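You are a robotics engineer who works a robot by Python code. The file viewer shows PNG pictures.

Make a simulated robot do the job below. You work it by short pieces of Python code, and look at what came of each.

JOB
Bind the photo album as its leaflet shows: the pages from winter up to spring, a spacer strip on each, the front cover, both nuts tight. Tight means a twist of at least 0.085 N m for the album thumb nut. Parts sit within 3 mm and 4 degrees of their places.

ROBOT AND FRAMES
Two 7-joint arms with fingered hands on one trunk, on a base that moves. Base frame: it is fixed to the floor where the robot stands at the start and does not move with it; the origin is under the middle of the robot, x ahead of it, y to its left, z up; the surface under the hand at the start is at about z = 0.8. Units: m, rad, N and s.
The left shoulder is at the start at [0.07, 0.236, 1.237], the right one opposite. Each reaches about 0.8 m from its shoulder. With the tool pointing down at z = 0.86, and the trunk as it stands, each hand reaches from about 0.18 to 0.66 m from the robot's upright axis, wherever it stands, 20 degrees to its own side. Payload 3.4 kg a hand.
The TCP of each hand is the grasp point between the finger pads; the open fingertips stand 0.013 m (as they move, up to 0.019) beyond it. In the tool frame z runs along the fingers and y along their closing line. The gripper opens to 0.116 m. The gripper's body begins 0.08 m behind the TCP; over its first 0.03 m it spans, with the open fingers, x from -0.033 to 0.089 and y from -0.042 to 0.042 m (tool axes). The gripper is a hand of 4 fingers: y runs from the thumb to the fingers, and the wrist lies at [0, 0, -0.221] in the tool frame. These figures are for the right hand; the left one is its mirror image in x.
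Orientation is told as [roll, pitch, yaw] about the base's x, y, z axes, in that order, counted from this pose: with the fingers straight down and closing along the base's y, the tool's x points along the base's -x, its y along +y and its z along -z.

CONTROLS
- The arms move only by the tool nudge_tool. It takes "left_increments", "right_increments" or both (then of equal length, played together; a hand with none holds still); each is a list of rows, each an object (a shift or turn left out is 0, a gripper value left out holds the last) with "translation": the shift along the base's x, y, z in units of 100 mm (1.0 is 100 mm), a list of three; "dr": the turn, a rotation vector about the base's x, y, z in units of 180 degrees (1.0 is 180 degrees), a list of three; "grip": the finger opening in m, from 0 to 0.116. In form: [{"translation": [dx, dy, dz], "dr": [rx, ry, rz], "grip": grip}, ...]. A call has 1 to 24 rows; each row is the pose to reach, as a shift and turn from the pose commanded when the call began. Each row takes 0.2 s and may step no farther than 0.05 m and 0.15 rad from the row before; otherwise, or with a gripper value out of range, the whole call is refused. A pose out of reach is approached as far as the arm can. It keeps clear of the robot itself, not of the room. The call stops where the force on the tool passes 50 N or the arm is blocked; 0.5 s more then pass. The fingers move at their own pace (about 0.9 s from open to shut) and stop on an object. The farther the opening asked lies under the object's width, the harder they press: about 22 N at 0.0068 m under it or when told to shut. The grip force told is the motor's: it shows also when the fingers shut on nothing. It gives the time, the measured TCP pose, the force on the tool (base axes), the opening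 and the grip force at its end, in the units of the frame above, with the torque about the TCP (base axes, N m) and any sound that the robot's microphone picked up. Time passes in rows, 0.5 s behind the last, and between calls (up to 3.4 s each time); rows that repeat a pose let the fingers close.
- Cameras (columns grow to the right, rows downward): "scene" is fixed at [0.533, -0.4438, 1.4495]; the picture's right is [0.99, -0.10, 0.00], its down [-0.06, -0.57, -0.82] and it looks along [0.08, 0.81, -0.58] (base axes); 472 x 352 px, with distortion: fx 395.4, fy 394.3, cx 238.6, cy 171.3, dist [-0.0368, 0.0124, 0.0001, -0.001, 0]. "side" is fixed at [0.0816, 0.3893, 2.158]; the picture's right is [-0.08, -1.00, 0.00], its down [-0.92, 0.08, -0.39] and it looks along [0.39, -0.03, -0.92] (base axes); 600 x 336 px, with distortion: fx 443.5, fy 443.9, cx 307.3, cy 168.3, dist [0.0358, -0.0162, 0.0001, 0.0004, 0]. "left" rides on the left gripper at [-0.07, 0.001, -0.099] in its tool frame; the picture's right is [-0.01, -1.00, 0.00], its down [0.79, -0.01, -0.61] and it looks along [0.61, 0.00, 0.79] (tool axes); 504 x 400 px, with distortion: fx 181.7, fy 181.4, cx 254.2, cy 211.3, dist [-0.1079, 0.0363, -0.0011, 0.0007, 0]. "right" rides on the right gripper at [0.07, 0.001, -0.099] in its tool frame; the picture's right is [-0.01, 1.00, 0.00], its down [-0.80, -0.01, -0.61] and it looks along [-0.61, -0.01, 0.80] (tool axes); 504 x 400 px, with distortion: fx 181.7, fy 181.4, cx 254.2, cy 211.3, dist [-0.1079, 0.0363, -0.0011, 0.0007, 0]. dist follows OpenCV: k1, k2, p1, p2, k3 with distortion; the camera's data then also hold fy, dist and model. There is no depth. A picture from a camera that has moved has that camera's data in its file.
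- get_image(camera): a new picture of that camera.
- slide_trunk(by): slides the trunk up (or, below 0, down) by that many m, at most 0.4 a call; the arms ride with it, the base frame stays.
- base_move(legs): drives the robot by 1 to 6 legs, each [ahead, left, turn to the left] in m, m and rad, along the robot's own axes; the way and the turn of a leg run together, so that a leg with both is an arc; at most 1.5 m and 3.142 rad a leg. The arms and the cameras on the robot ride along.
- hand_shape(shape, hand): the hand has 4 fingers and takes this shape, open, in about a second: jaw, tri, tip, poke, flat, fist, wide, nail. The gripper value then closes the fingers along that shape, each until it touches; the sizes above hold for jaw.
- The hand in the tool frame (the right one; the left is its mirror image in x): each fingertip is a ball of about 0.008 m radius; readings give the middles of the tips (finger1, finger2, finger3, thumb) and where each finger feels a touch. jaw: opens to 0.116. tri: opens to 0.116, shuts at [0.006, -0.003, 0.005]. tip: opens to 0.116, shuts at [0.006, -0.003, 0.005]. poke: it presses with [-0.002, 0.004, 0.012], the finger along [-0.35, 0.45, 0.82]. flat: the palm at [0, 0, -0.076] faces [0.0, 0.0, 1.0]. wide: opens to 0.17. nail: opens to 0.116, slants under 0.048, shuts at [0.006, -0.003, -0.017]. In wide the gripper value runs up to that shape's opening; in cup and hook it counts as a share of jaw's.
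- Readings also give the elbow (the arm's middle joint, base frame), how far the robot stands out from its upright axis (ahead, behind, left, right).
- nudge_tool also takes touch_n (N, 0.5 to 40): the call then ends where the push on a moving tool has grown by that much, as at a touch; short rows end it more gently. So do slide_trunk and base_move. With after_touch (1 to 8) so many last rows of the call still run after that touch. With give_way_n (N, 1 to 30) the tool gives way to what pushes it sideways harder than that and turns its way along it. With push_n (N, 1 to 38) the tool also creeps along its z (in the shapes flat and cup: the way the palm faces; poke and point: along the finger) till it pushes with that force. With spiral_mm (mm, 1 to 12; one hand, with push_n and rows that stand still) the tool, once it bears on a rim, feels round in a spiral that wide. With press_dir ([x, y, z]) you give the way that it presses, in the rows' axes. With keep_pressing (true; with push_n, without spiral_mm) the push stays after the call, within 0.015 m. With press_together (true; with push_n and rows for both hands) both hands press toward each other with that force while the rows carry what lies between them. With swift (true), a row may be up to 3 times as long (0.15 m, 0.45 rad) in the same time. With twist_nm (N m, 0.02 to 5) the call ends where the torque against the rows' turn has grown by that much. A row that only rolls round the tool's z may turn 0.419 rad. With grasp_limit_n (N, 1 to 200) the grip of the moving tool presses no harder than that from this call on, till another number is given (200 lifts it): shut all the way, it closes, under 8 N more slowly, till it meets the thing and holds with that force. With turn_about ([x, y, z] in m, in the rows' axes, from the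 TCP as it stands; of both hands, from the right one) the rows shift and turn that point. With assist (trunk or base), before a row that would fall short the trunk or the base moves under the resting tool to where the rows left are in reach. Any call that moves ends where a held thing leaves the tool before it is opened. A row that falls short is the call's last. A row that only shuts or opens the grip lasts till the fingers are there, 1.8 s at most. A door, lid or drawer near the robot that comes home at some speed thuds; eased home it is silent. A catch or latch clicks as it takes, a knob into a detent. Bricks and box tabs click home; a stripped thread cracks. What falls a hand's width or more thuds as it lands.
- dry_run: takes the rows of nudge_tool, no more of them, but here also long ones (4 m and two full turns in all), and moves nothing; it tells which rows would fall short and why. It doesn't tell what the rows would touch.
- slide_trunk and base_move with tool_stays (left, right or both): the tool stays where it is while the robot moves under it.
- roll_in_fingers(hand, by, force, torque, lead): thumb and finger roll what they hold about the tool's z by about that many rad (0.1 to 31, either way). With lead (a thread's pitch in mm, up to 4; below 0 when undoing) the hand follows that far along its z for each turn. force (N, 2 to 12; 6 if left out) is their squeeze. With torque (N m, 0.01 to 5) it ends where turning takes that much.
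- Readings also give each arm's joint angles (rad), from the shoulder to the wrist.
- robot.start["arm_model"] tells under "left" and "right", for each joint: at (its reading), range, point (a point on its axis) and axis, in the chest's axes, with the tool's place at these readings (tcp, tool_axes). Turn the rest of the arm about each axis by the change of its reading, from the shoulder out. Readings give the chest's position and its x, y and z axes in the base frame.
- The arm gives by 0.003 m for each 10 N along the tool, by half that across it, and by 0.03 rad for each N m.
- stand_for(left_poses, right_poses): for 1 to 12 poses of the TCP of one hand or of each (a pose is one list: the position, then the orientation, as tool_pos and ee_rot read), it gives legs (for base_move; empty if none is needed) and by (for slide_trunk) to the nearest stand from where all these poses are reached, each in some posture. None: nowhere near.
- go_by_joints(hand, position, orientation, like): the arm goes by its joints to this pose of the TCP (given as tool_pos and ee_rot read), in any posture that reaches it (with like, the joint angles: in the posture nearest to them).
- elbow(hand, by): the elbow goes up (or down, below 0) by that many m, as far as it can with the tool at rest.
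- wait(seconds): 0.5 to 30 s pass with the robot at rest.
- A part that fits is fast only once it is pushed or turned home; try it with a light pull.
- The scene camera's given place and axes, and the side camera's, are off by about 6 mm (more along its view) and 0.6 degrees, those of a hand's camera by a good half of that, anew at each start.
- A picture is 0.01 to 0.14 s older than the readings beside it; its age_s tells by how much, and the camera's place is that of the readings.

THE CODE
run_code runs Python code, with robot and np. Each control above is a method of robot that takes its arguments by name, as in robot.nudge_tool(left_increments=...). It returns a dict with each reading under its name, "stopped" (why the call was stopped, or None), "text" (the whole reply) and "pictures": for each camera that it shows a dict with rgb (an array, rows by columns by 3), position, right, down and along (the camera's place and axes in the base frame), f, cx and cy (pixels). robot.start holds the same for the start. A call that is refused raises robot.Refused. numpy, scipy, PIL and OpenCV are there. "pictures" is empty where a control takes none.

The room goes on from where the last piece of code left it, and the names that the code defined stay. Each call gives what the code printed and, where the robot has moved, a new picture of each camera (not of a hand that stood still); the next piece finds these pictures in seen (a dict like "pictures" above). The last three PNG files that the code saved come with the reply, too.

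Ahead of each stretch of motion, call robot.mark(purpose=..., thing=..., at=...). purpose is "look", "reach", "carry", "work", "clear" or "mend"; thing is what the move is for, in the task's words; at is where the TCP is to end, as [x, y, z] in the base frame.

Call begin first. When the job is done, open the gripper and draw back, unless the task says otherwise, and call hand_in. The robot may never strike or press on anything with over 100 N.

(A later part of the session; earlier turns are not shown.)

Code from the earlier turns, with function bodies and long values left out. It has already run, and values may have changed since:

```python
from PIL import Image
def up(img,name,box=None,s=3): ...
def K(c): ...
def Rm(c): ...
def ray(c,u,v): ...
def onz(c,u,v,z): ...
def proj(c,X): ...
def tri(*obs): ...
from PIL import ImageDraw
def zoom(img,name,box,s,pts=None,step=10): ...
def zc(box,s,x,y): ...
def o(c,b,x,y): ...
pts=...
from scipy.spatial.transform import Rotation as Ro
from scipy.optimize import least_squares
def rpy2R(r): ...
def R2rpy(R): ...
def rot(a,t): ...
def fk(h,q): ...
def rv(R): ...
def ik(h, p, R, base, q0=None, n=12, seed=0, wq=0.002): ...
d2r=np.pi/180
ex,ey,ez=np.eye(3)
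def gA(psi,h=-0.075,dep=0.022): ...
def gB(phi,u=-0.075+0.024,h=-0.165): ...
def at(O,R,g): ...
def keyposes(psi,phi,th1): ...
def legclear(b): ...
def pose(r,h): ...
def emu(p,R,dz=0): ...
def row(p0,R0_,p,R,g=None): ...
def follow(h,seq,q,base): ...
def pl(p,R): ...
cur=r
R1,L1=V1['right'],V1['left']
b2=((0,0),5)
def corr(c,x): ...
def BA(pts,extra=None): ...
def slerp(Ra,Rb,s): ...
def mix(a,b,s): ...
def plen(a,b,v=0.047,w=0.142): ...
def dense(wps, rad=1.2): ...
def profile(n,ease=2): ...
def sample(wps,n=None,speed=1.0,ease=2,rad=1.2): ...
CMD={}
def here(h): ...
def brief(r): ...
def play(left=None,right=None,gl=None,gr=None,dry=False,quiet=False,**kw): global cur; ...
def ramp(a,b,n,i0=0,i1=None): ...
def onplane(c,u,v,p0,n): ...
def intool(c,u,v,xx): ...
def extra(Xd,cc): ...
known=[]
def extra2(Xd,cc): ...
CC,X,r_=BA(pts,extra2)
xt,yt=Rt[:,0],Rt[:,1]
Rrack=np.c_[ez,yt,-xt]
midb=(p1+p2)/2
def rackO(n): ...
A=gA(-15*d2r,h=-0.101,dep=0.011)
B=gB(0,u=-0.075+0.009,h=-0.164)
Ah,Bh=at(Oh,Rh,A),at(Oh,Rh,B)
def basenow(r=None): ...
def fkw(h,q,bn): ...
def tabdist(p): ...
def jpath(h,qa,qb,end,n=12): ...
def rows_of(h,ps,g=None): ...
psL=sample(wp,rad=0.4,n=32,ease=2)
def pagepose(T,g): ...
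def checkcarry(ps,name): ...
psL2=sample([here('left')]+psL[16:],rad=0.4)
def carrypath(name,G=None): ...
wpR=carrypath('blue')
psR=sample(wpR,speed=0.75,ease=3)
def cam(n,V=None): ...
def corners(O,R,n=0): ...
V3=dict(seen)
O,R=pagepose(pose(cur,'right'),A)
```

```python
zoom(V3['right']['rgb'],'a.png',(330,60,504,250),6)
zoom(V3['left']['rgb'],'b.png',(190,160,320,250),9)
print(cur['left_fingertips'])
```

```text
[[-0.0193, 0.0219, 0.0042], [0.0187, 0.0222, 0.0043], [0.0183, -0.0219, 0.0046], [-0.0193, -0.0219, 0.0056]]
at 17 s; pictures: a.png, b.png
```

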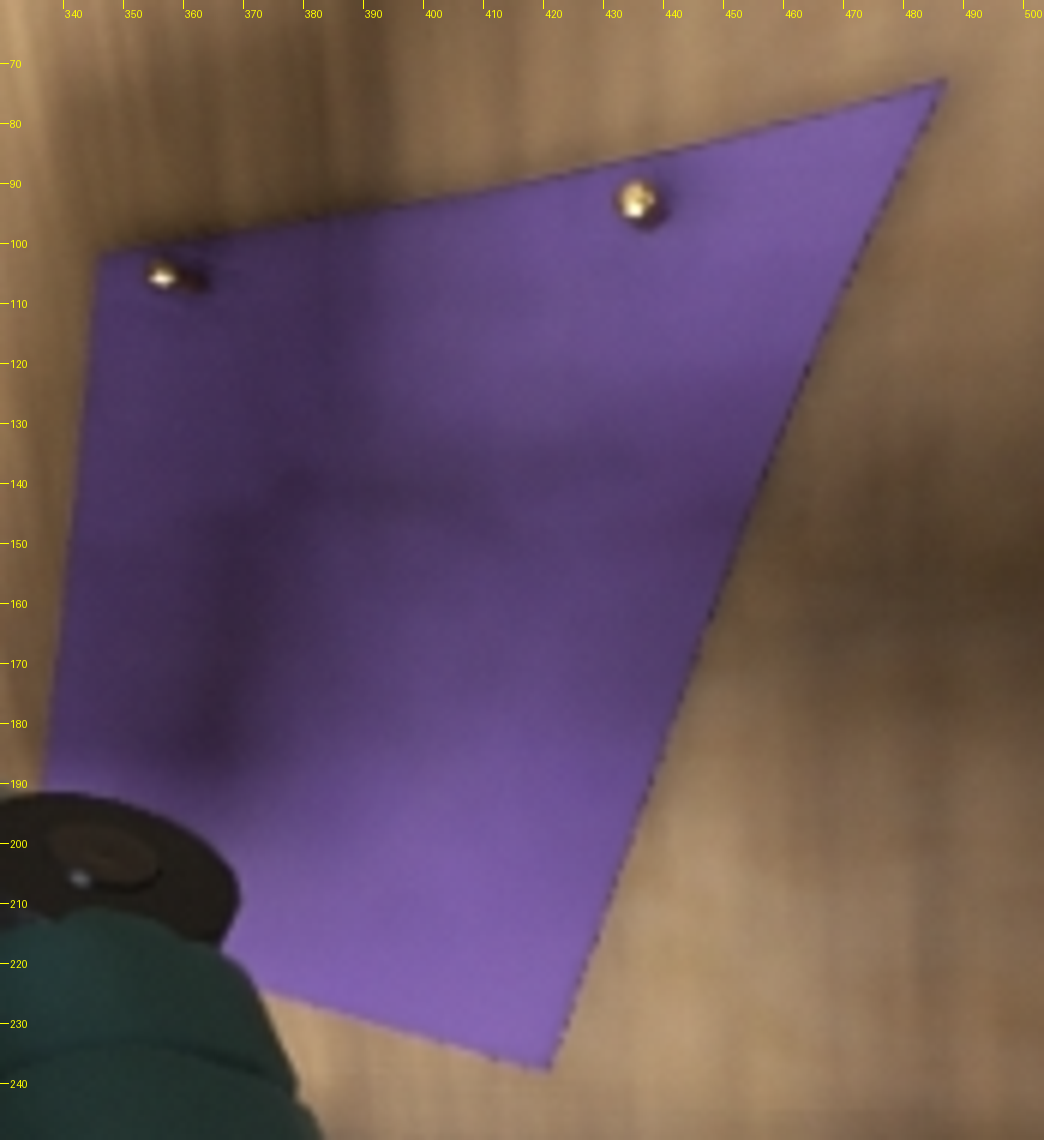

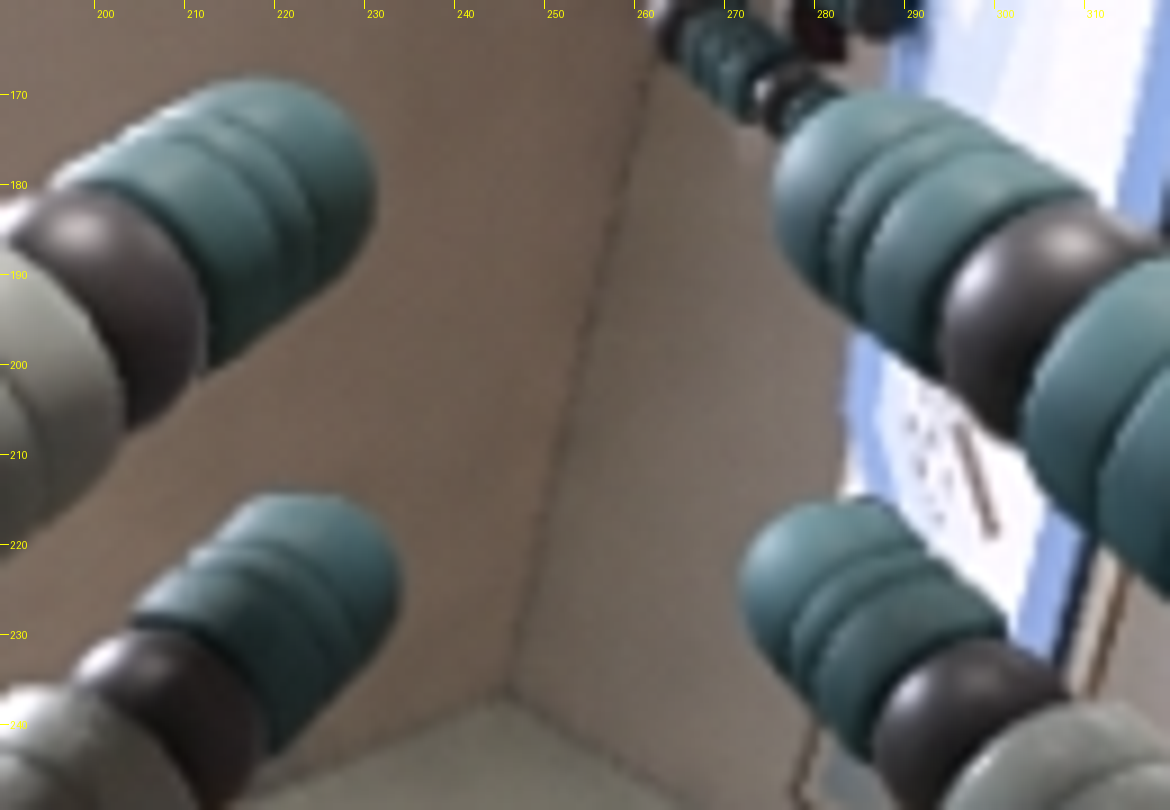

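```python
for k,c in V3.items(): c['name']=k
R3,L3=V3['right'],V3['left'];ba=((330,60),6);bl=((420,240),8)
pts['postNtop']+=[o(R3,ba,161,276),o(L3,bl,168,596)]
pts['postFtop']+=[o(R3,ba,637,200),o(L3,bl,140,204)]
pts['postNbase']+=[o(R3,ba,197,281),o(L3,bl,535,796)]
pts['postFbase']+=[o(R3,ba,650,212),o(L3,bl,374,303)]
pts['bcNL']+=[o(R3,ba,99,254)];pts['bcFL']+=[o(R3,ba,948,77),o(L3,bl,302,235)]
pts['bcFR']=[o(R3,ba,550,1072),o(R1,b2,465,566)]
pL,RL=pose(cur,'left');ft=np.array(cur['left_fingertips'])
for f_,uv in zip(ft,[(218.7,180.7),(223.2,224.7),(282.2,225.5),(288.2,182)]): known.append((L3,pL+RL@f_,uv,(0.5,1.0)))
def extra2(Xd,cc):
    e=extra(Xd,cc)+[(Xd['bcFR'][2]-Xd['bcFL'][2])/0.0005,(np.linalg.norm(Xd['postNtop']-Xd['postFtop'])-0.09)/0.0003,(np.linalg.norm(Xd['bTL']-Xd['bTR'])-0.21)/0.001]
    e+=list((Xd['postNtop']-Xd['postNbase'])[:2]/0.0002)+list((Xd['postFtop']-Xd['postFbase'])[:2]/0.0002)
    for c,Xk,uv,sg in known: e+=list((proj(corr(c,cc[c['name']]),Xk)[0]-uv)/sg)
    return e
CC,X,r_=BA(pts,extra2)
print({k:v.round(4) for k,v in CC.items()},np.sqrt(np.mean(r_.fun**2)),r_.fun[-16:].round(1))
for k in ['bTL','bTR','postNtop','postFtop','postNbase','postFbase','bcNL','bcFL','bcFR','bcNR','s1n','s4f','tabNL','trayNR']: print(k,X[k].round(4),[(c['name'],(proj(corr(c,CC[c['name']]),X[k])[0]-[u,v]).round(1).tolist()) for c,u,v in pts[k]])
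O,R=pagepose(pose(cur,'right'),A)
print(proj(cam('left',V3),corners(O,R,-0.0015)).round(1),[np.round(zc((240,90),5,*p),1) for p in [(293,57),(514,163),(289,960)]])
```

```text
{'scene': array([ 0.0008,  0.0018,  0.0001, -0.0041, -0.0033,  0.0083]), 'side': array([ 0.0012, -0.0061,  0.0029,  0.0038, -0.0001,  0.0023]), 'right': array([-0.0012, -0.0003,  0.0057,  0.0015,  0.0028, -0.0007]), 'left': array([-0.    , -0.0048, -0.0008,  0.0042,  0.0006,  0.0057])} 0.9445565085484585 [ 0.4  0.4  0.7  1.7 -0.3  1.5 -2.8  0.6 -0.2  1.5  0.7  2.  -0.9  1.2
 -1.  -0.1]
bTL [0.5413 0.4195 0.9592] [('scene', [-0.0, -0.0]), ('right', [-0.1, 0.2]), ('right', [-0.2, -0.3])]
bTR [0.572  0.214  0.9613] [('scene', [-0.1, 0.2]), ('side', [0.3, -0.5]), ('right', [-0.0, 0.0])]
postNtop [0.4933 0.6877 0.8338] [('left', [-0.3, 0.0]), ('side', [-0.4, 0.3]), ('right', [0.8, -0.3]), ('left', [-0.2, 1.1]), ('right', [-0.9, -0.9]), ('left', [0.2, -0.4])]
postFtop [0.5824 0.6751 0.8339] [('scene', [0.1, -0.1]), ('side', [-0.2, 0.2]), ('right', [0.6, 0.2]), ('right', [-0.5, -1.0]), ('left', [0.3, -0.3])]
postNbase [0.4932 0.6878 0.8025] [('left', [-0.1, -0.5]), ('side', [0.6, 0.0]), ('right', [0.7, -0.2]), ('left', [0.1, 0.9]), ('right', [0.8, 0.6]), ('left', [0.0, -0.8])]
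postFbase [0.5823 0.6752 0.8031] [('scene', [0.2, 0.4]), ('side', [0.4, 0.4]), ('right', [0.4, 0.2]), ('right', [0.4, 0.7]), ('left', [0.2, -0.3])]
bcNL [0.4655 0.7037 0.8024] [('left', [0.1, -0.2]), ('side', [-0.1, -0.4]), ('right', [0.4, -0.2]), ('left', [0.3, 0.9]), ('right', [0.2, -0.1])]
bcFL [0.6132 0.683  0.8025] [('scene', [-0.2, 0.3]), ('side', [0.4, 0.0]), ('right', [0.1, 0.5]), ('right', [-0.1, -0.2]), ('left', [0.3, -0.1])]
bcFR [0.5842 0.4759 0.8024] [('right', [-0.1, -0.2]), ('right', [-0.3, 0.2])]
bcNR [0.4359 0.4967 0.8023] [('left', [-0.2, -0.0]), ('left', [0.0, 1.1]), ('right', [0.1, 0.1])]
s1n [0.6149 0.1733 0.8198] [('scene', [-0.0, 0.0]), ('side', [-0.0, 0.1]), ('right', [0.1, -0.3]), ('right', [0.2, 0.2])]
s4f [0.7244 0.05   0.8198] [('scene', [0.0, -0.0]), ('side', [0.3, 0.0]), ('right', [0.1, 0.0])]
tabNL [0.3416 0.77   0.7991] [('left', [0.5, -0.0]), ('side', [-1.0, -0.2])]
trayNR [ 0.5263 -0.0054  0.807 ] [('scene', [-0.0, -0.3]), ('right', [-0.2, 0.1])]
[[284.8 216.2]
 [300.2 101. ]
 [342.9 121.7]
 [298.4 281.4]
 [287.6 221.2]
 [296.1 259.5]] [array([298.1, 100.9]), array([342.3, 122.1]), array([297.3, 281.5])]
at 17 s; pictures: none, as the robot has not moved
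```

```python
r=robot.get_image(camera='left');print(r.keys());print(r['text']);print(r['pictures']['left']['position'],V3['left']['position'],r['pictures']['left']['along'],V3['left']['along'])
r2=robot.get_image(camera='right');print(r2['pictures']['right']['position'],V3['right']['position'])
print(np.abs(r['pictures']['left']['rgb'].astype(int)-V3['left']['rgb']).mean(),np.abs(r2['pictures']['right']['rgb'].astype(int)-V3['right']['rgb']).mean())
```

```text
dict_keys(['stopped', 'text', 'taken', 'pictures'])
taken
[0.2554 0.52   0.9477] [0.2554 0.52   0.9477] [0.7092 0.4908 0.5062] [0.7092 0.4908 0.5062]
[0.6223 0.6189 1.1522] [0.6223 0.6189 1.1522]
7.581094576719576 6.769831349206349
at 17 s; pictures: none, as the robot has not moved
```

```python
CMD.pop('left',None)
O,R=pagepose(pose(cur,'right'),A);Bg=at(O,R,B)
ps=sample([here('left'),(Bg[0]-0.04*Bg[1][:,2],Bg[1],0.5),Bg],speed=0.6);print(len(ps))
robot.mark(purpose="reach",thing="winter page",at=Bg[0].tolist())
r=play(left=ps,gl=0.022)
O,R=pagepose(pose(cur,'right'),A)
zoom(seen['left']['rgb'],'a.png',(190,60,320,350),4,pts=proj(cam('left'),corners(O,R,-0.0015)))
```

```text
6
  err left [ 1.6 -3.  -1.8] [-0.0024  0.0039 -0.0017]
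t 18.6 stopped: None
  left [0.4226, 0.5433, 0.9954] [2.269, -0.009, -1.744] F [-0.1, 0.4, -0.1] T [0.01, -0.01, 0.0] w 0.0227 gf 0.1 q [-0.204, 0.199, -1.058, 1.552, 0.394, 1.126, -0.604]
  right [0.5299, 0.5915, 1.0806] [-0.885, 0.162, -1.944] F [-0.3, -0.4, -0.8] T [-0.02, -0.06, 0.01] w 0.0022 gf 22.2 q [1.103, 0.571, -0.935, 1.475, 2.046, -1.761, 1.595]
  | right_touch: [[0.0191, 0.0021, 0.0046], [-0.0189, 0.0022, 0.0037], [-0.0186, -0.0026, 0.0035], [0.0189, -0.0026, 0.0038]]
  | left joints allow a turn about the tool's z of: [2.443, -4.014]
at 19 s; pictures: scene, left, side, a.png
```

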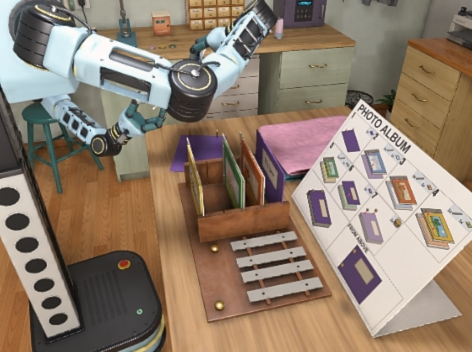

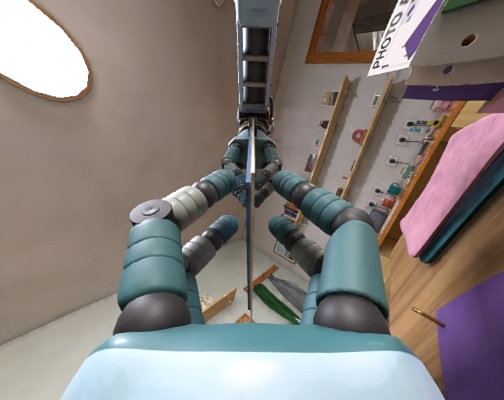

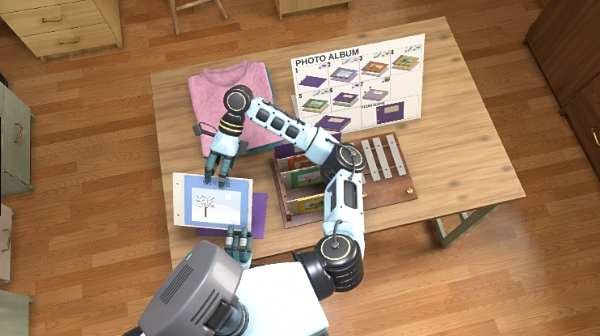

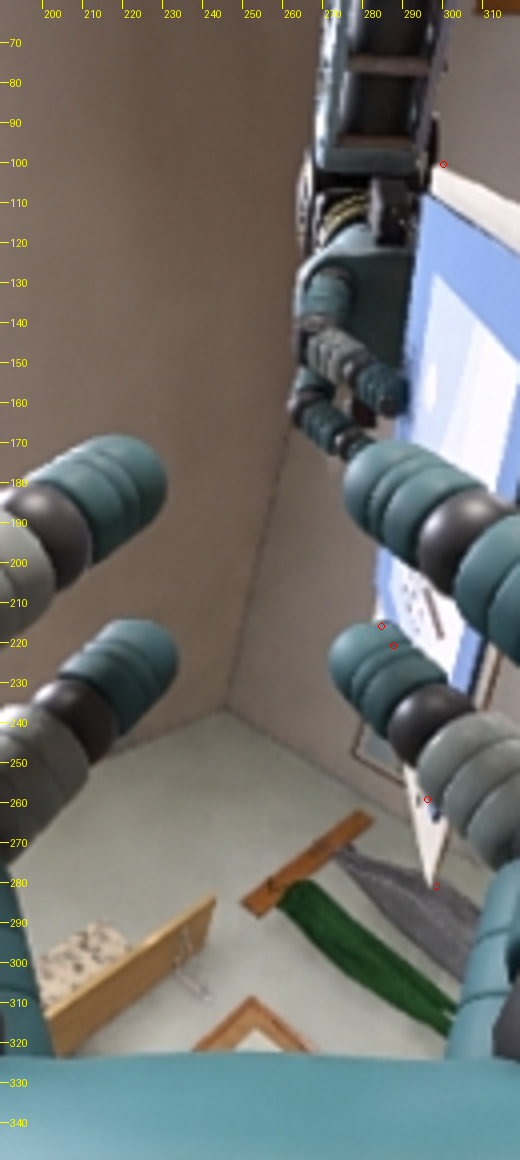

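```python
def shot(n,k=6):
    cs=[robot.get_image(camera=n)['pictures'][n] for _ in range(k)]
    c=dict(cs[-1]);c['name']=n
    c['rgb']=np.clip(np.mean([a['rgb'].astype(float) for a in cs],0),0,255).astype(np.uint8)
    return corr(c,CC[n])
CMD['left']=pose(cur,'left')
a=here('left');b=(a[0]+0.0015*R[:,2]+0.002*R[:,1],a[1])
robot.mark(purpose="reach",thing="winter page",at=b[0].tolist())
r=play(left=[b]*4,gl=[0.016,0.0,0.0,0.0])
```

```text
err left [-0.6  0.3  0.8] [-0.0023 -0.0016  0.    ]
t 20.3 stopped: None
  left [0.4214, 0.5457, 0.9973] [2.271, -0.011, -1.744] F [0.8, 0.4, -0.4] T [-0.02, -0.03, 0.04] w 0.0026 gf 21.8 q [-0.208, 0.208, -1.056, 1.567, 0.394, 1.121, -0.604]
  right [0.5296, 0.5916, 1.0805] [-0.885, 0.162, -1.944] F [-1.2, 0.1, -1.3] T [0.0, -0.06, 0.0] w 0.0022 gf 21.7 q [1.101, 0.572, -0.935, 1.477, 2.046, -1.759, 1.595]
  | left_mean force: [0.06, 0.17, 0.28]
  | left_touch: [[-0.0192, 0.0022, 0.0035], [0.0187, 0.0021, 0.0036], [0.0196, -0.0018, 0.0041], [-0.0191, -0.0037, 0.0029]]
  | right_mean force: [0.28, -0.15, -1.21]
  | right_touch: [[0.0196, 0.0015, 0.0042], [-0.0191, 0.0021, 0.0044], [-0.0188, -0.003, 0.0042], [0.0194, -0.0034, 0.0036]]
  | left joints allow a turn about the tool's z of: [2.443, -4.014]
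at 20 s; pictures: scene, left, side
```

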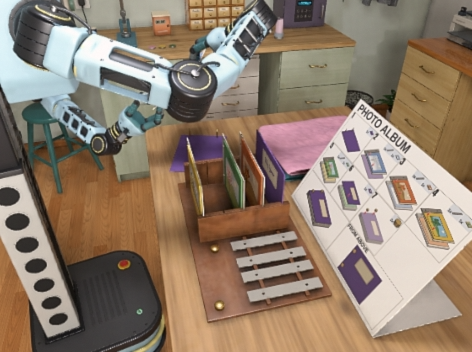

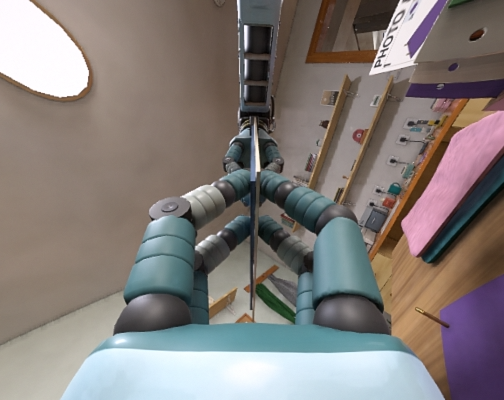

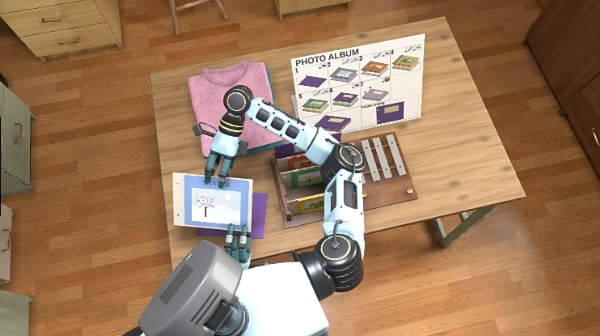

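```python
def relgrip(O,R,T): return (R.T@(T[0]-O),R.T@T[1])
O,R=pagepose(pose(cur,'right'),A);Bact=relgrip(O,R,pose(cur,'left'));print(Bact[0].round(4),rv(Bact[1]@B[1].T).round(4))
postC=(X['postNtop']+X['postFtop'])/2;d=X['postFtop']-X['postNtop'];Rb0=rot(ez,np.arctan2(d[1],d[0]));Ub,Hb=Rb0[:,0],Rb0[:,1]
Rp=Rb0@rot(ex,-12*d2r)
def lookpose(z=0.888): 
    Rl=Rb0@rpy2R([0,0,-np.pi/2]);p=postC-0.07*Hb;p[2]=z;return (p,Rl)
def handpts(T,w=0.03):
    return np.array([T[0]+T[1]@np.array([x,s*y,z]) for x in (-.019,.019) for s in (-1,1) for y,z in ((w/2+.008,.005),(w/4+0.04,-.043),(0.033,-0.09))]+[T[0]+T[1]@np.array([0.07,0,-0.099])])
def pagedist(p,O,R):
    q=(p-O)@R;d=np.c_[np.maximum(np.abs(q[:,0])-0.075,0),np.maximum(np.maximum(q[:,1]-0.012,-0.198-q[:,1]),0),q[:,2]];return np.linalg.norm(d,axis=1).min()
def plan_lower(Bact,off=0.02,dz=0.012):
    hov=at(postC+dz*ez-off*Hb,Rp,Bact);a=here('left');ar=here('right')
    viaL=(hov[0]+0.05*ez-0.005*Ub,slerp(a[1],hov[1],0.85))
    psL=[a]*4+sample([a,viaL,hov],speed=0.6)
    back=(ar[0]-0.04*ar[1][:,2],ar[1]);lk=lookpose()
    viaR=(lk[0]+0.09*ez+0.01*Ub,slerp(ar[1],lk[1],0.85))
    psR=[ar]*2+sample([ar,back+(0.5,),viaR,lk],speed=0.75)
    n=max(len(psL),len(psR));psL+=[psL[-1]]*(n-len(psL));psR+=[psR[-1]]*(n-len(psR))
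    ds=[pagedist(handpts(psR[i]),*pagepose(psL[i],Bact)) for i in range(n)]
    return psL,psR,ds
psL,psR,ds=plan_lower(Bact);print(len(psL),np.round(ds,3))
if play(left=psL,right=psR,dry=True) and min(ds[5:])>0.02:
    robot.mark(purpose="carry",thing="winter page",at=psL[-1][0].tolist())
    r=play(left=psL,right=psR,gr=0.03)
```

```text
[-6.540e-02 -1.642e-01 -1.000e-04] [-0.0049  0.0014  0.002 ]
15 [0.022 0.022 0.022 0.025 0.018 0.02  0.011 0.001 0.006 0.015 0.02  0.018
 0.019 0.021 0.022]
15 rows: every row is in reach
at 20 s; pictures: scene, side
```

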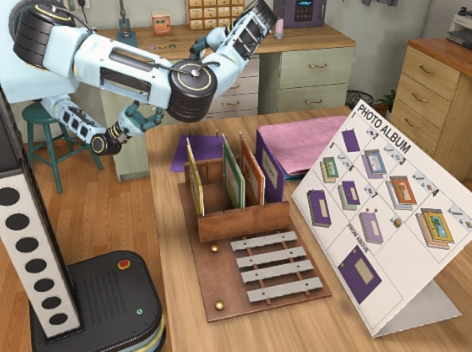

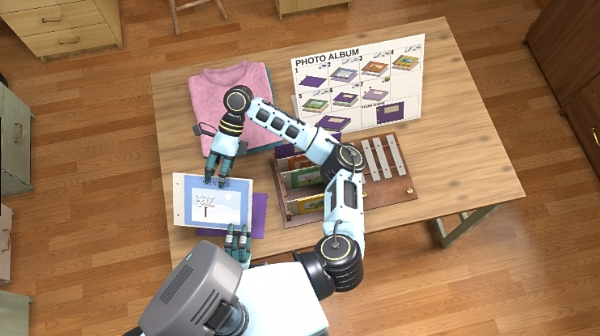

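```python
def plan_lower(Bact,off=0.02,dz=0.012,lk=None):
    hov=at(postC+dz*ez-off*Hb,Rp,Bact);a=here('left');ar=here('right')
    viaL=(hov[0]+0.05*ez-0.005*Ub,slerp(a[1],hov[1],0.85))
    psL=[a]*4+sample([a,viaL,hov],speed=0.6)
    back=(ar[0]-0.05*ar[1][:,2],ar[1]);lk=lk or lookpose(0.89)
    viaR=(lk[0]+0.18*ez+0.025*Ub,slerp(ar[1],lk[1],0.8))
    psR=[ar]*2+sample([ar,back+(0.4,),viaR,lk],speed=0.85)
    n=max(len(psL),len(psR));psL+=[psL[-1]]*(n-len(psL));psR+=[psR[-1]]*(n-len(psR))
    ds=[pagedist(handpts(mix(psR[i],psR[i+1],t)),*pagepose(mix(psL[i],psL[i+1],t),Bact)) for i in range(n-1) for t in (0,.5)]
    return psL,psR,ds
psL,psR,ds=plan_lower(Bact);print(len(psL),np.round(ds,3))
if play(left=psL,right=psR,dry=True) and min(ds)>0.02:
    robot.mark(purpose="carry",thing="winter page",at=psL[-1][0].tolist())
    r=play(left=psL,right=psR,gr=0.03)
```

```text
16 [0.022 0.022 0.022 0.022 0.022 0.022 0.027 0.03  0.033 0.03  0.028 0.028
 0.031 0.036 0.043 0.052 0.06  0.067 0.074 0.072 0.07  0.066 0.062 0.061
 0.059 0.054 0.047 0.042 0.036 0.03 ]
16 rows: every row is in reach
  err left [-2.2  2.8 -0.9] [ 0.0007 -0.0051 -0.0036]
  err right [-1.6  1.1 -0.3] [-0.0035 -0.0035 -0.0037]
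t 24.9 stopped: None
  left [0.4456, 0.5145, 0.879] [1.574, -0.213, -1.714] F [0.0, -0.8, 0.1] T [-0.04, 0.1, 0.01] w 0.0026 gf 22.3 q [-0.471, 0.075, -0.895, 1.646, 0.731, 0.525, -0.791]
  right [0.5264, 0.6132, 0.8897] [0.004, -0.003, -1.715] F [0.3, 0.3, -0.2] T [0.02, 0.01, 0.04] w 0.0306 gf 0.1 q [1.169, 0.422, -1.506, 1.7, 1.19, -1.52, 1.772]
  | left_touch: [[-0.0189, 0.0026, 0.0039], [0.019, 0.0018, 0.0041], [0.0187, -0.0026, 0.005], [-0.0188, -0.0031, 0.0041]]
  | left joints allow a turn about the tool's z of: [1.571, -4.014]
  | right joints allow a turn about the tool's z of: [1.571, -4.712]
at 25 s; pictures: scene, right, left, side
```

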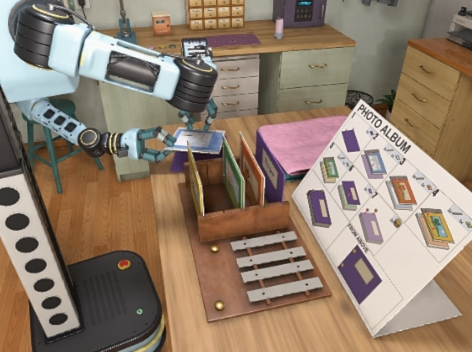

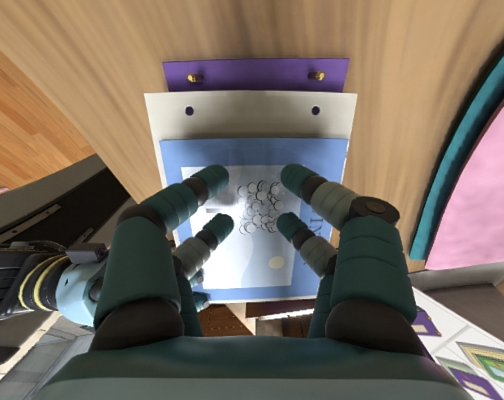

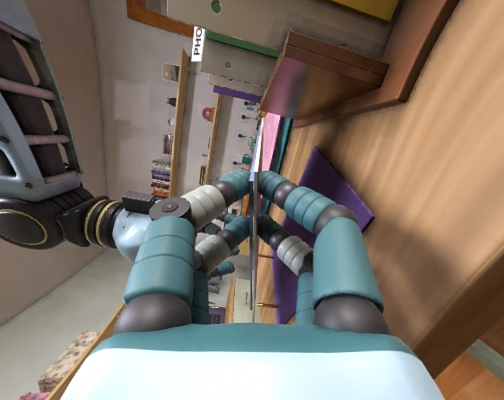

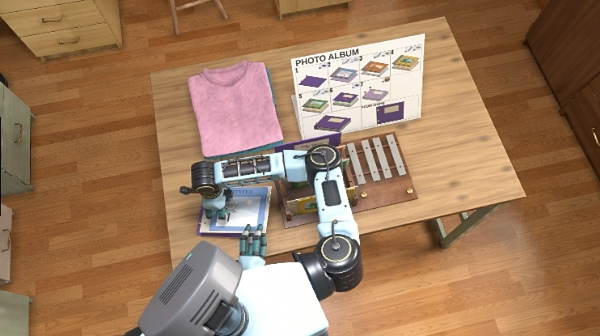

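```python
cR=shot('right',10);cL=shot('left',10)
zoom(cR['rgb'],'a.png',(140,50,250,145),11,step=5)
zoom(cR['rgb'],'b.png',(270,50,380,145),11,step=5)
zoom(cL['rgb'],'c.png',(225,225,305,330),10,step=5)
```

```text
at 25 s; pictures: a.png, b.png, c.png
```

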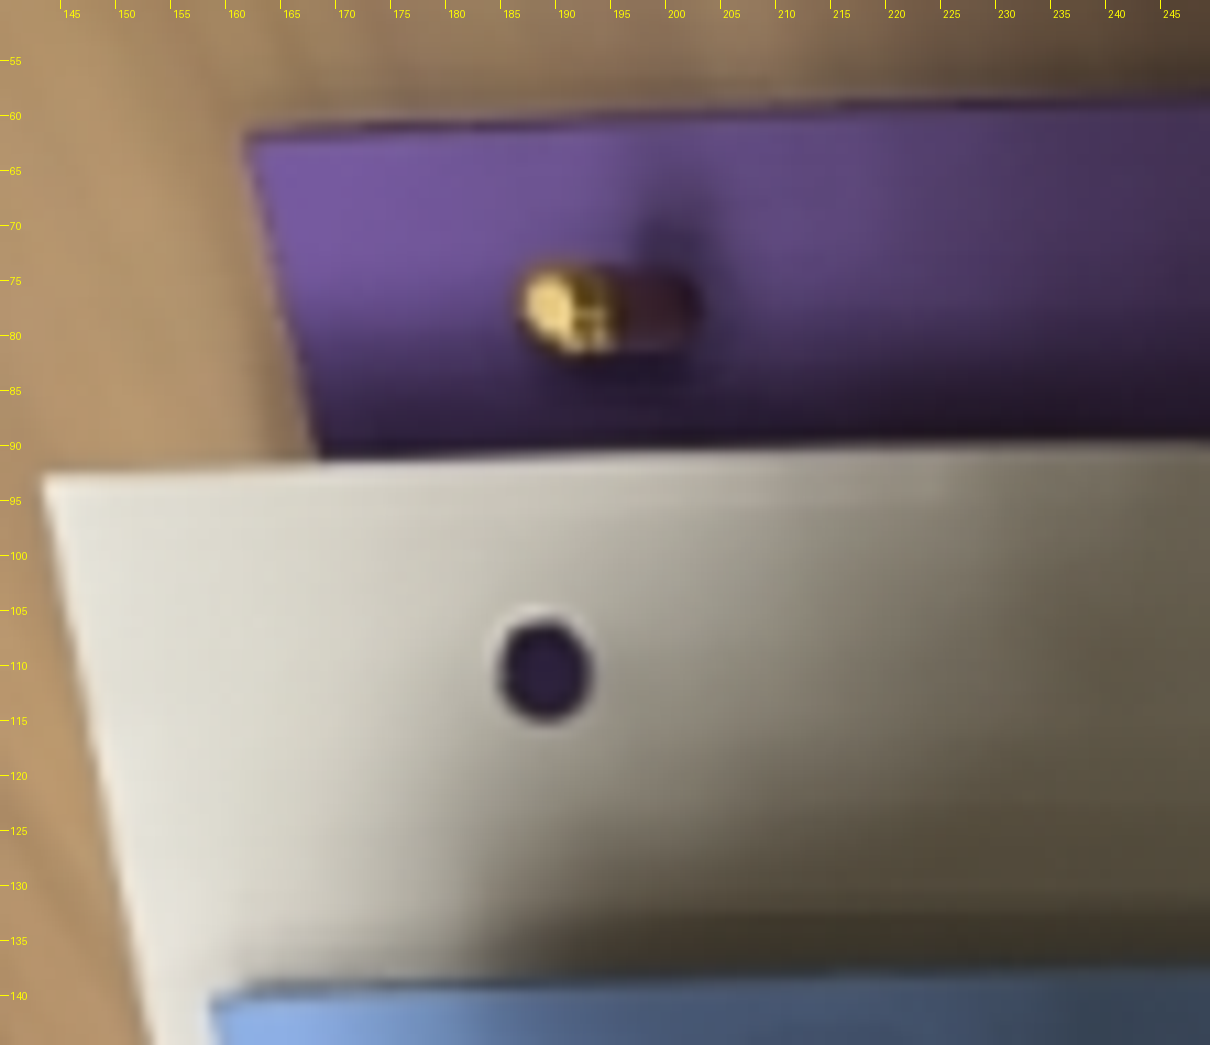

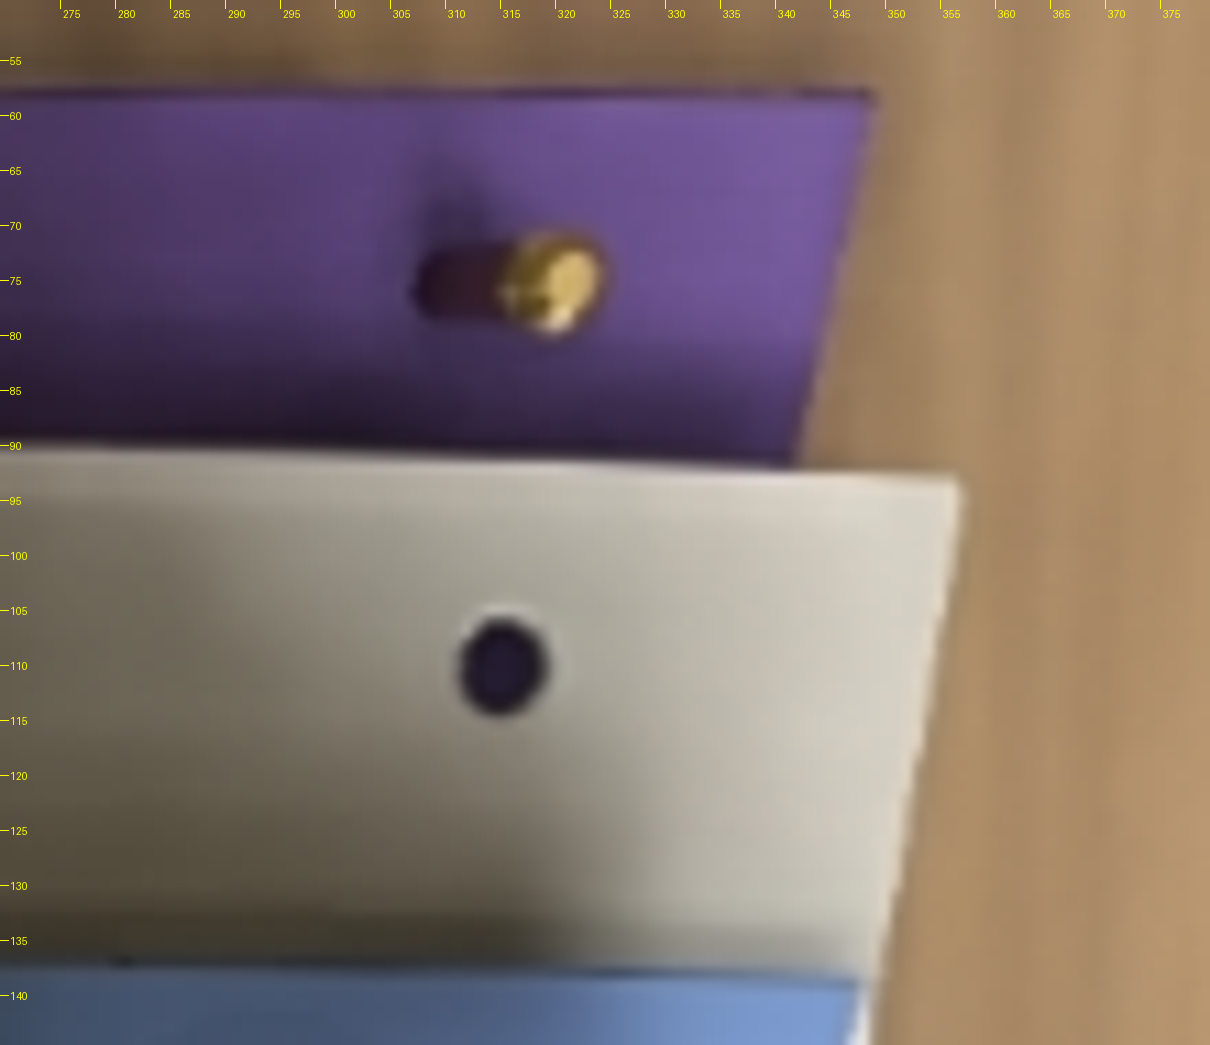

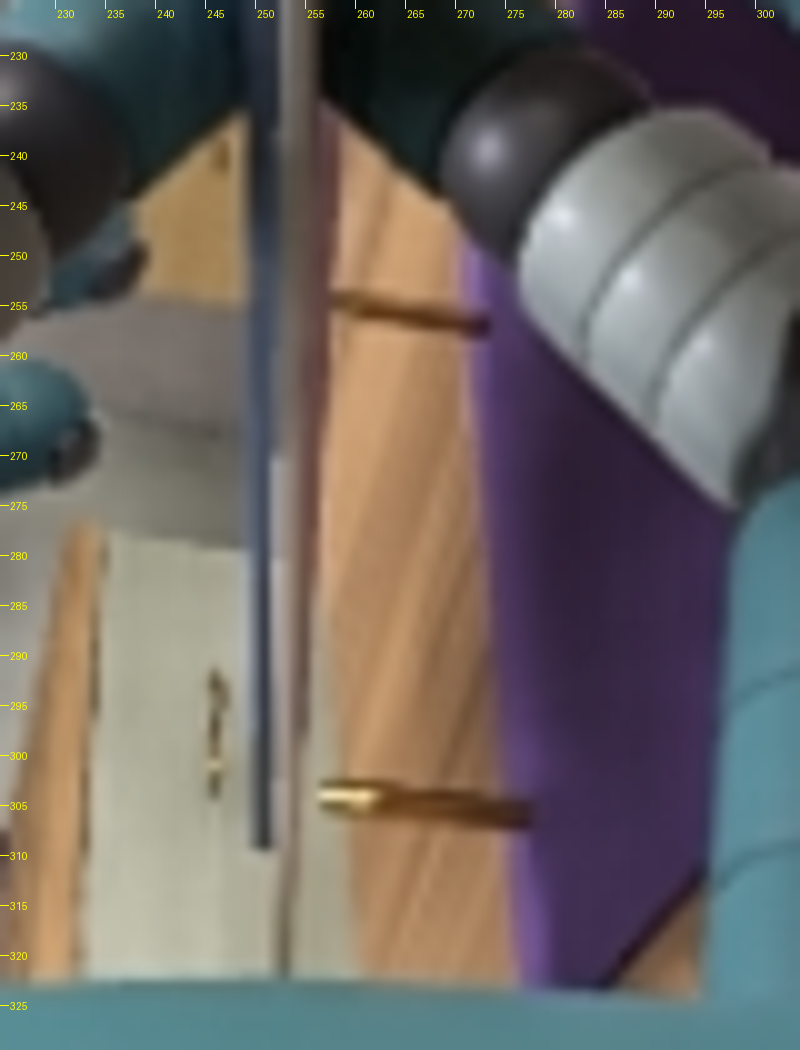

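```python
from scipy.optimize import brentq
def blob(img,u,v,r=8,dark=True):
    g=img.astype(float).mean(2);u0,v0=int(round(u)),int(round(v))
    for _ in range(2):
        yy,xx=np.mgrid[v0-r:v0+r+1,u0-r:u0+r+1];w=g[v0-r:v0+r+1,u0-r:u0+r+1];rr=np.hypot(xx-u,yy-v)
        ring=(rr>r-1.5)&(rr<=r+.5);Am=np.c_[np.ones(ring.sum()),xx[ring]-u,yy[ring]-v];co=np.linalg.lstsq(Am,w[ring],rcond=None)[0]
        bg=co[0]+co[1]*(xx-u)+co[2]*(yy-v);core=np.median(w[rr<2])
        a=np.clip((bg-w)/(bg-core),0,1);a=np.clip((a-.25)/.5,0,1)*(rr<=r-1)
        u,v=(a*xx).sum()/a.sum(),(a*yy).sum()/a.sum();u0,v0=int(round(u)),int(round(v))
    return round(u,2),round(v,2),round(2*np.sqrt(a.sum()/np.pi),2)
def pair(c,n,f,dz=0,Lg=0.09):
    z=brentq(lambda z:np.linalg.norm(onz(c,*n[:2],z-dz/2)-onz(c,*f[:2],z+dz/2))-Lg,0.7,c['position'][2]-0.02)
    return onz(c,*n[:2],z-dz/2),onz(c,*f[:2],z+dz/2)
hn,hf=blob(cR['rgb'],189.1,110.6),blob(cR['rgb'],315.2,110.1);print(hn,hf)
Hn,Hf=pair(cR,hn,hf);Pn,Pf=pair(cR,(189.3,77.1),(321.7,75.0))
print('holes',Hn.round(4),Hf.round(4));print('posts',Pn.round(4),Pf.round(4))
Bn,Bf=pair(cR,zc((140,50),11,668,310),zc((270,50),11,441,288));print('bases',Bn.round(4),Bf.round(4))
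c1,c2=pair(cR,zc((140,50),11,243,133),zc((270,50),11,877,92),Lg=0.15);print('bc',c1.round(4),c2.round(4))
c1,c2=pair(cR,zc((140,50),11,41,476),zc((270,50),11,961,478),Lg=0.15);print('page corners',c1.round(4),c2.round(4))
O,R=pagepose(pose(cur,'left'),Bact);print('kin',corners(O,R,-0.0013)[[5,4]].round(4))
print('hole dia',np.linalg.norm(onz(cR,hn[0],hn[1]-4.75,Hn[2])-onz(cR,hn[0],hn[1]+4.75,Hn[2])),'post dia',np.linalg.norm(onz(cR,196,73.6,0.82)-onz(cR,196,81.2,0.82)))
print(proj(cL,[Pn,Pf,Bn,Bf,Hn,Hf]).round(1))
```

```text
(np.float64(189.08), np.float64(110.64), np.float64(8.76)) (np.float64(315.22), np.float64(110.24), np.float64(8.33))
holes [0.4871 0.6693 0.8398] [0.576  0.6553 0.8398]
posts [0.4925 0.689  0.8341] [0.5816 0.6761 0.8341]
bases [0.4922 0.6887 0.8028] [0.5813 0.676  0.8028]
bc [0.4645 0.7048 0.8016] [0.613  0.6836 0.8016]
page corners [0.4579 0.6863 0.837 ] [0.606  0.6624 0.837 ]
kin [[0.489  0.6703 0.844 ]
 [0.5781 0.6574 0.8444]]
hole dia 0.006353979701518848 post dia 0.004867655560401089
[[257.6 305.1]
 [257.3 255.5]
 [278.6 307.3]
 [274.1 258. ]
 [257.  300. ]
 [257.  248.4]]
at 25 s; pictures: none, as the robot has not moved
```

```python
def zoom2(img,name,box,sx,sy,pts=None):
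    im=Image.fromarray(img).crop(box);im=im.resize((int(im.width*sx),int(im.height*sy)),Image.BICUBIC);d=ImageDraw.Draw(im)
    for u in range((box[0]//2+1)*2,box[2],2):
        x=(u+.5-box[0])*sx; d.line([x,0,x,8],fill=(255,255,0)); d.text((x+2,8),str(u),fill=(255,255,0))
    for v in range((box[1]//10+1)*10,box[3],10):
        y=(v+.5-box[1])*sy; d.line([0,y,8,y],fill=(255,255,0)); d.text((10,y-5),str(v),fill=(255,255,0))
    if pts is not None:
        for u,v in pts:
            x=(u+.5-box[0])*sx;y=(v+.5-box[1])*sy;d.ellipse([x-3,y-3,x+3,y+3],outline=(255,0,0))
    im.save(name)
zoom2(cL['rgb'],'a.png',(240,100,280,330),22,5,pts=proj(cL,corners(O,R,-0.0013)))
print(proj(cL,corners(O,R,-0.0013)).round(1))
zoom(cR['rgb'],'b.png',(150,230,350,320),6,pts=proj(cR,corners(O,R,0)))
```

```text
[[254.  240.1]
 [256.4 118.2]
 [258.2 172.6]
 [253.5 325.5]
 [254.  248.1]
 [253.8 298.9]]
at 25 s; pictures: a.png, b.png
```

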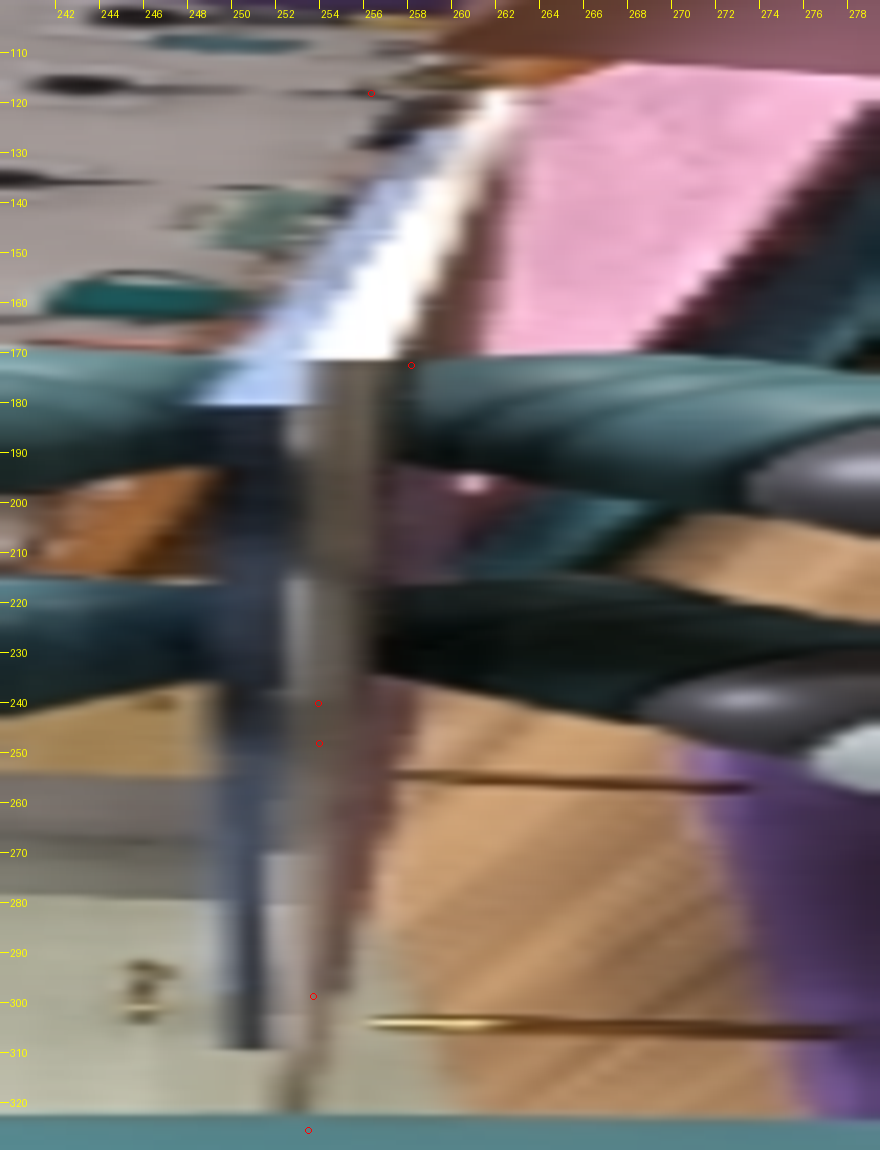

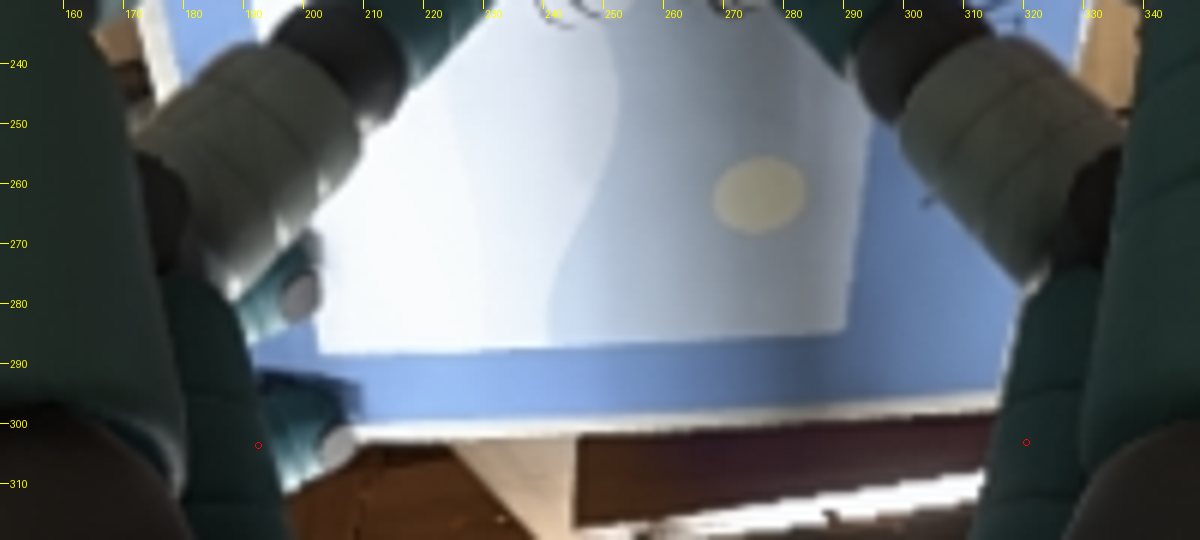

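```python
from scipy.ndimage import map_coordinates,gaussian_filter1d
def edgept(img,p,n,rng=4):
    t=np.arange(-rng,rng+.01,.25);tg=np.array([-n[1],n[0]]);prof=0
    for k in (-1,0,1):
        q=p[None]+t[:,None]*n+k*tg
        prof=prof+np.stack([map_coordinates(img[...,c].astype(float),[q[:,1],q[:,0]],order=1,mode='nearest') for c in range(3)],1)/3
    g=np.linalg.norm(gaussian_filter1d(prof,2,axis=0,order=1),axis=1)*4;i=int(np.argmax(g))
    if i in (0,len(t)-1): return None,0
    w=np.clip(g-0.6*g[i],0,None);lo=i;hi=i
    while lo>0 and w[lo-1]>0: lo-=1
    while hi<len(t)-1 and w[hi+1]>0: hi+=1
    return p+n*(w[lo:hi+1]@t[lo:hi+1]/w[lo:hi+1].sum()),g[i]
def fitplate(c,O,R,edges,holes,rng=(6,3,2.5),prior=None,hn_=0):
    # edges: list of (a,b,n) in part coords; holes: list of (xyz,(u,v))
    for rg in rng:
        ob=[]
        for a,b,n in edges:
            a,b=np.array(a,float),np.array(b,float)
            for s in np.linspace(0,1,n):
                q=a+(b-a)*s;dq=(b-a)/np.linalg.norm(b-a)*1e-3;p,p2=proj(c,[O+R@q,O+R@(q+dq)]);t=(p2-p)/np.linalg.norm(p2-p);nn=np.array([-t[1],t[0]])
                e,g=edgept(c['rgb'],p,nn,rg)
                if e is not None and g>8: ob.append((q,e,nn))
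        Q=np.array([a[0] for a in ob]);E=np.array([a[1] for a in ob]);N=np.array([a[2] for a in ob])
        def f(x):
            R2=Ro.from_rotvec(x[3:]).as_matrix()@R;O2=O+x[:3]
            res=list(((proj(c,O2+Q@R2.T)-E)*N).sum(1)/0.3)
            for q,uv in holes: res+=list((proj(c,O2+R2@np.array(q))[0]-uv[:2])/0.1)
            if prior: res+=list(prior(O2,R2))
            return np.array(res)
        r=least_squares(f,np.zeros(6),loss='cauchy',x_scale=0.002)
        O,R=O+r.x[:3],Ro.from_rotvec(r.x[3:]).as_matrix()@R
    return O,R,E,r.fun
PE=[((-0.07,0.012,0),(0.07,0.012,0),12),((-0.075,0.008,0),(-0.075,-0.035,0),8),((0.075,0.008,0),(0.075,-0.035,0),8),((-0.04,-0.198,0),(0.06,-0.198,0),10)]
def initpose(Hn,Hf,R):
    U=(Hf-Hn)/np.linalg.norm(Hf-Hn);N=R[:,2]-U*(U@R[:,2]);N/=np.linalg.norm(N);return (Hn+Hf)/2+0.0012*N,np.c_[U,np.cross(N,U),N]
O,R=pagepose(pose(cur,'left'),Bact)
O1,R1_=initpose(Hn,Hf,R)
O1,R1_,E,res=fitplate(cR,O1,R1_,PE,[((-0.045,0,-0.0012),hn),((0.045,0,-0.0012),hf)])
print(O1.round(4),np.degrees(Ro.from_matrix(R1_).as_euler('xyz')).round(2),np.degrees(Ro.from_matrix(R).as_euler('xyz')).round(2));print(res.round(1))
print(corners(O1,R1_,-0.0012).round(4));print(proj(cL,corners(O1,R1_,-0.0012)).round(1))
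zoom(cR['rgb'],'a.png',(130,50,380,320),4,pts=E)
```

```text
[0.5324 0.6624 0.8401] [-12.26   2.96  -9.32] [-11.92  -0.28  -8.26]
[-0.5  0.6  0.3  0.3  0.7  1.3  0.2  0.2  0.3  0.  -0.   0.4  0.3  0.3
  0.4  0.  -0.1  0.2 -0.3 -0.1 -0.1 -0.6  0.2 -0.3 -0.4 -0.1  0.1  0.3
 -0.7  0.4 -0.1  0.7 -0.4  0.6 -0.3  0.6 -0.4 -0.1  4.5 -1.2 -3.9 -0.8]
[[0.608  0.6616 0.8325]
 [0.577  0.4587 0.877 ]
 [0.4292 0.483  0.8847]
 [0.4601 0.6859 0.8402]
 [0.5766 0.6549 0.8366]
 [0.4879 0.6694 0.8412]]
[[259.4 240.2]
 [263.9 117.7]
 [258.4 174. ]
 [254.5 326.2]
 [258.9 248.3]
 [255.9 299.4]]
at 25 s; pictures: a.png
```

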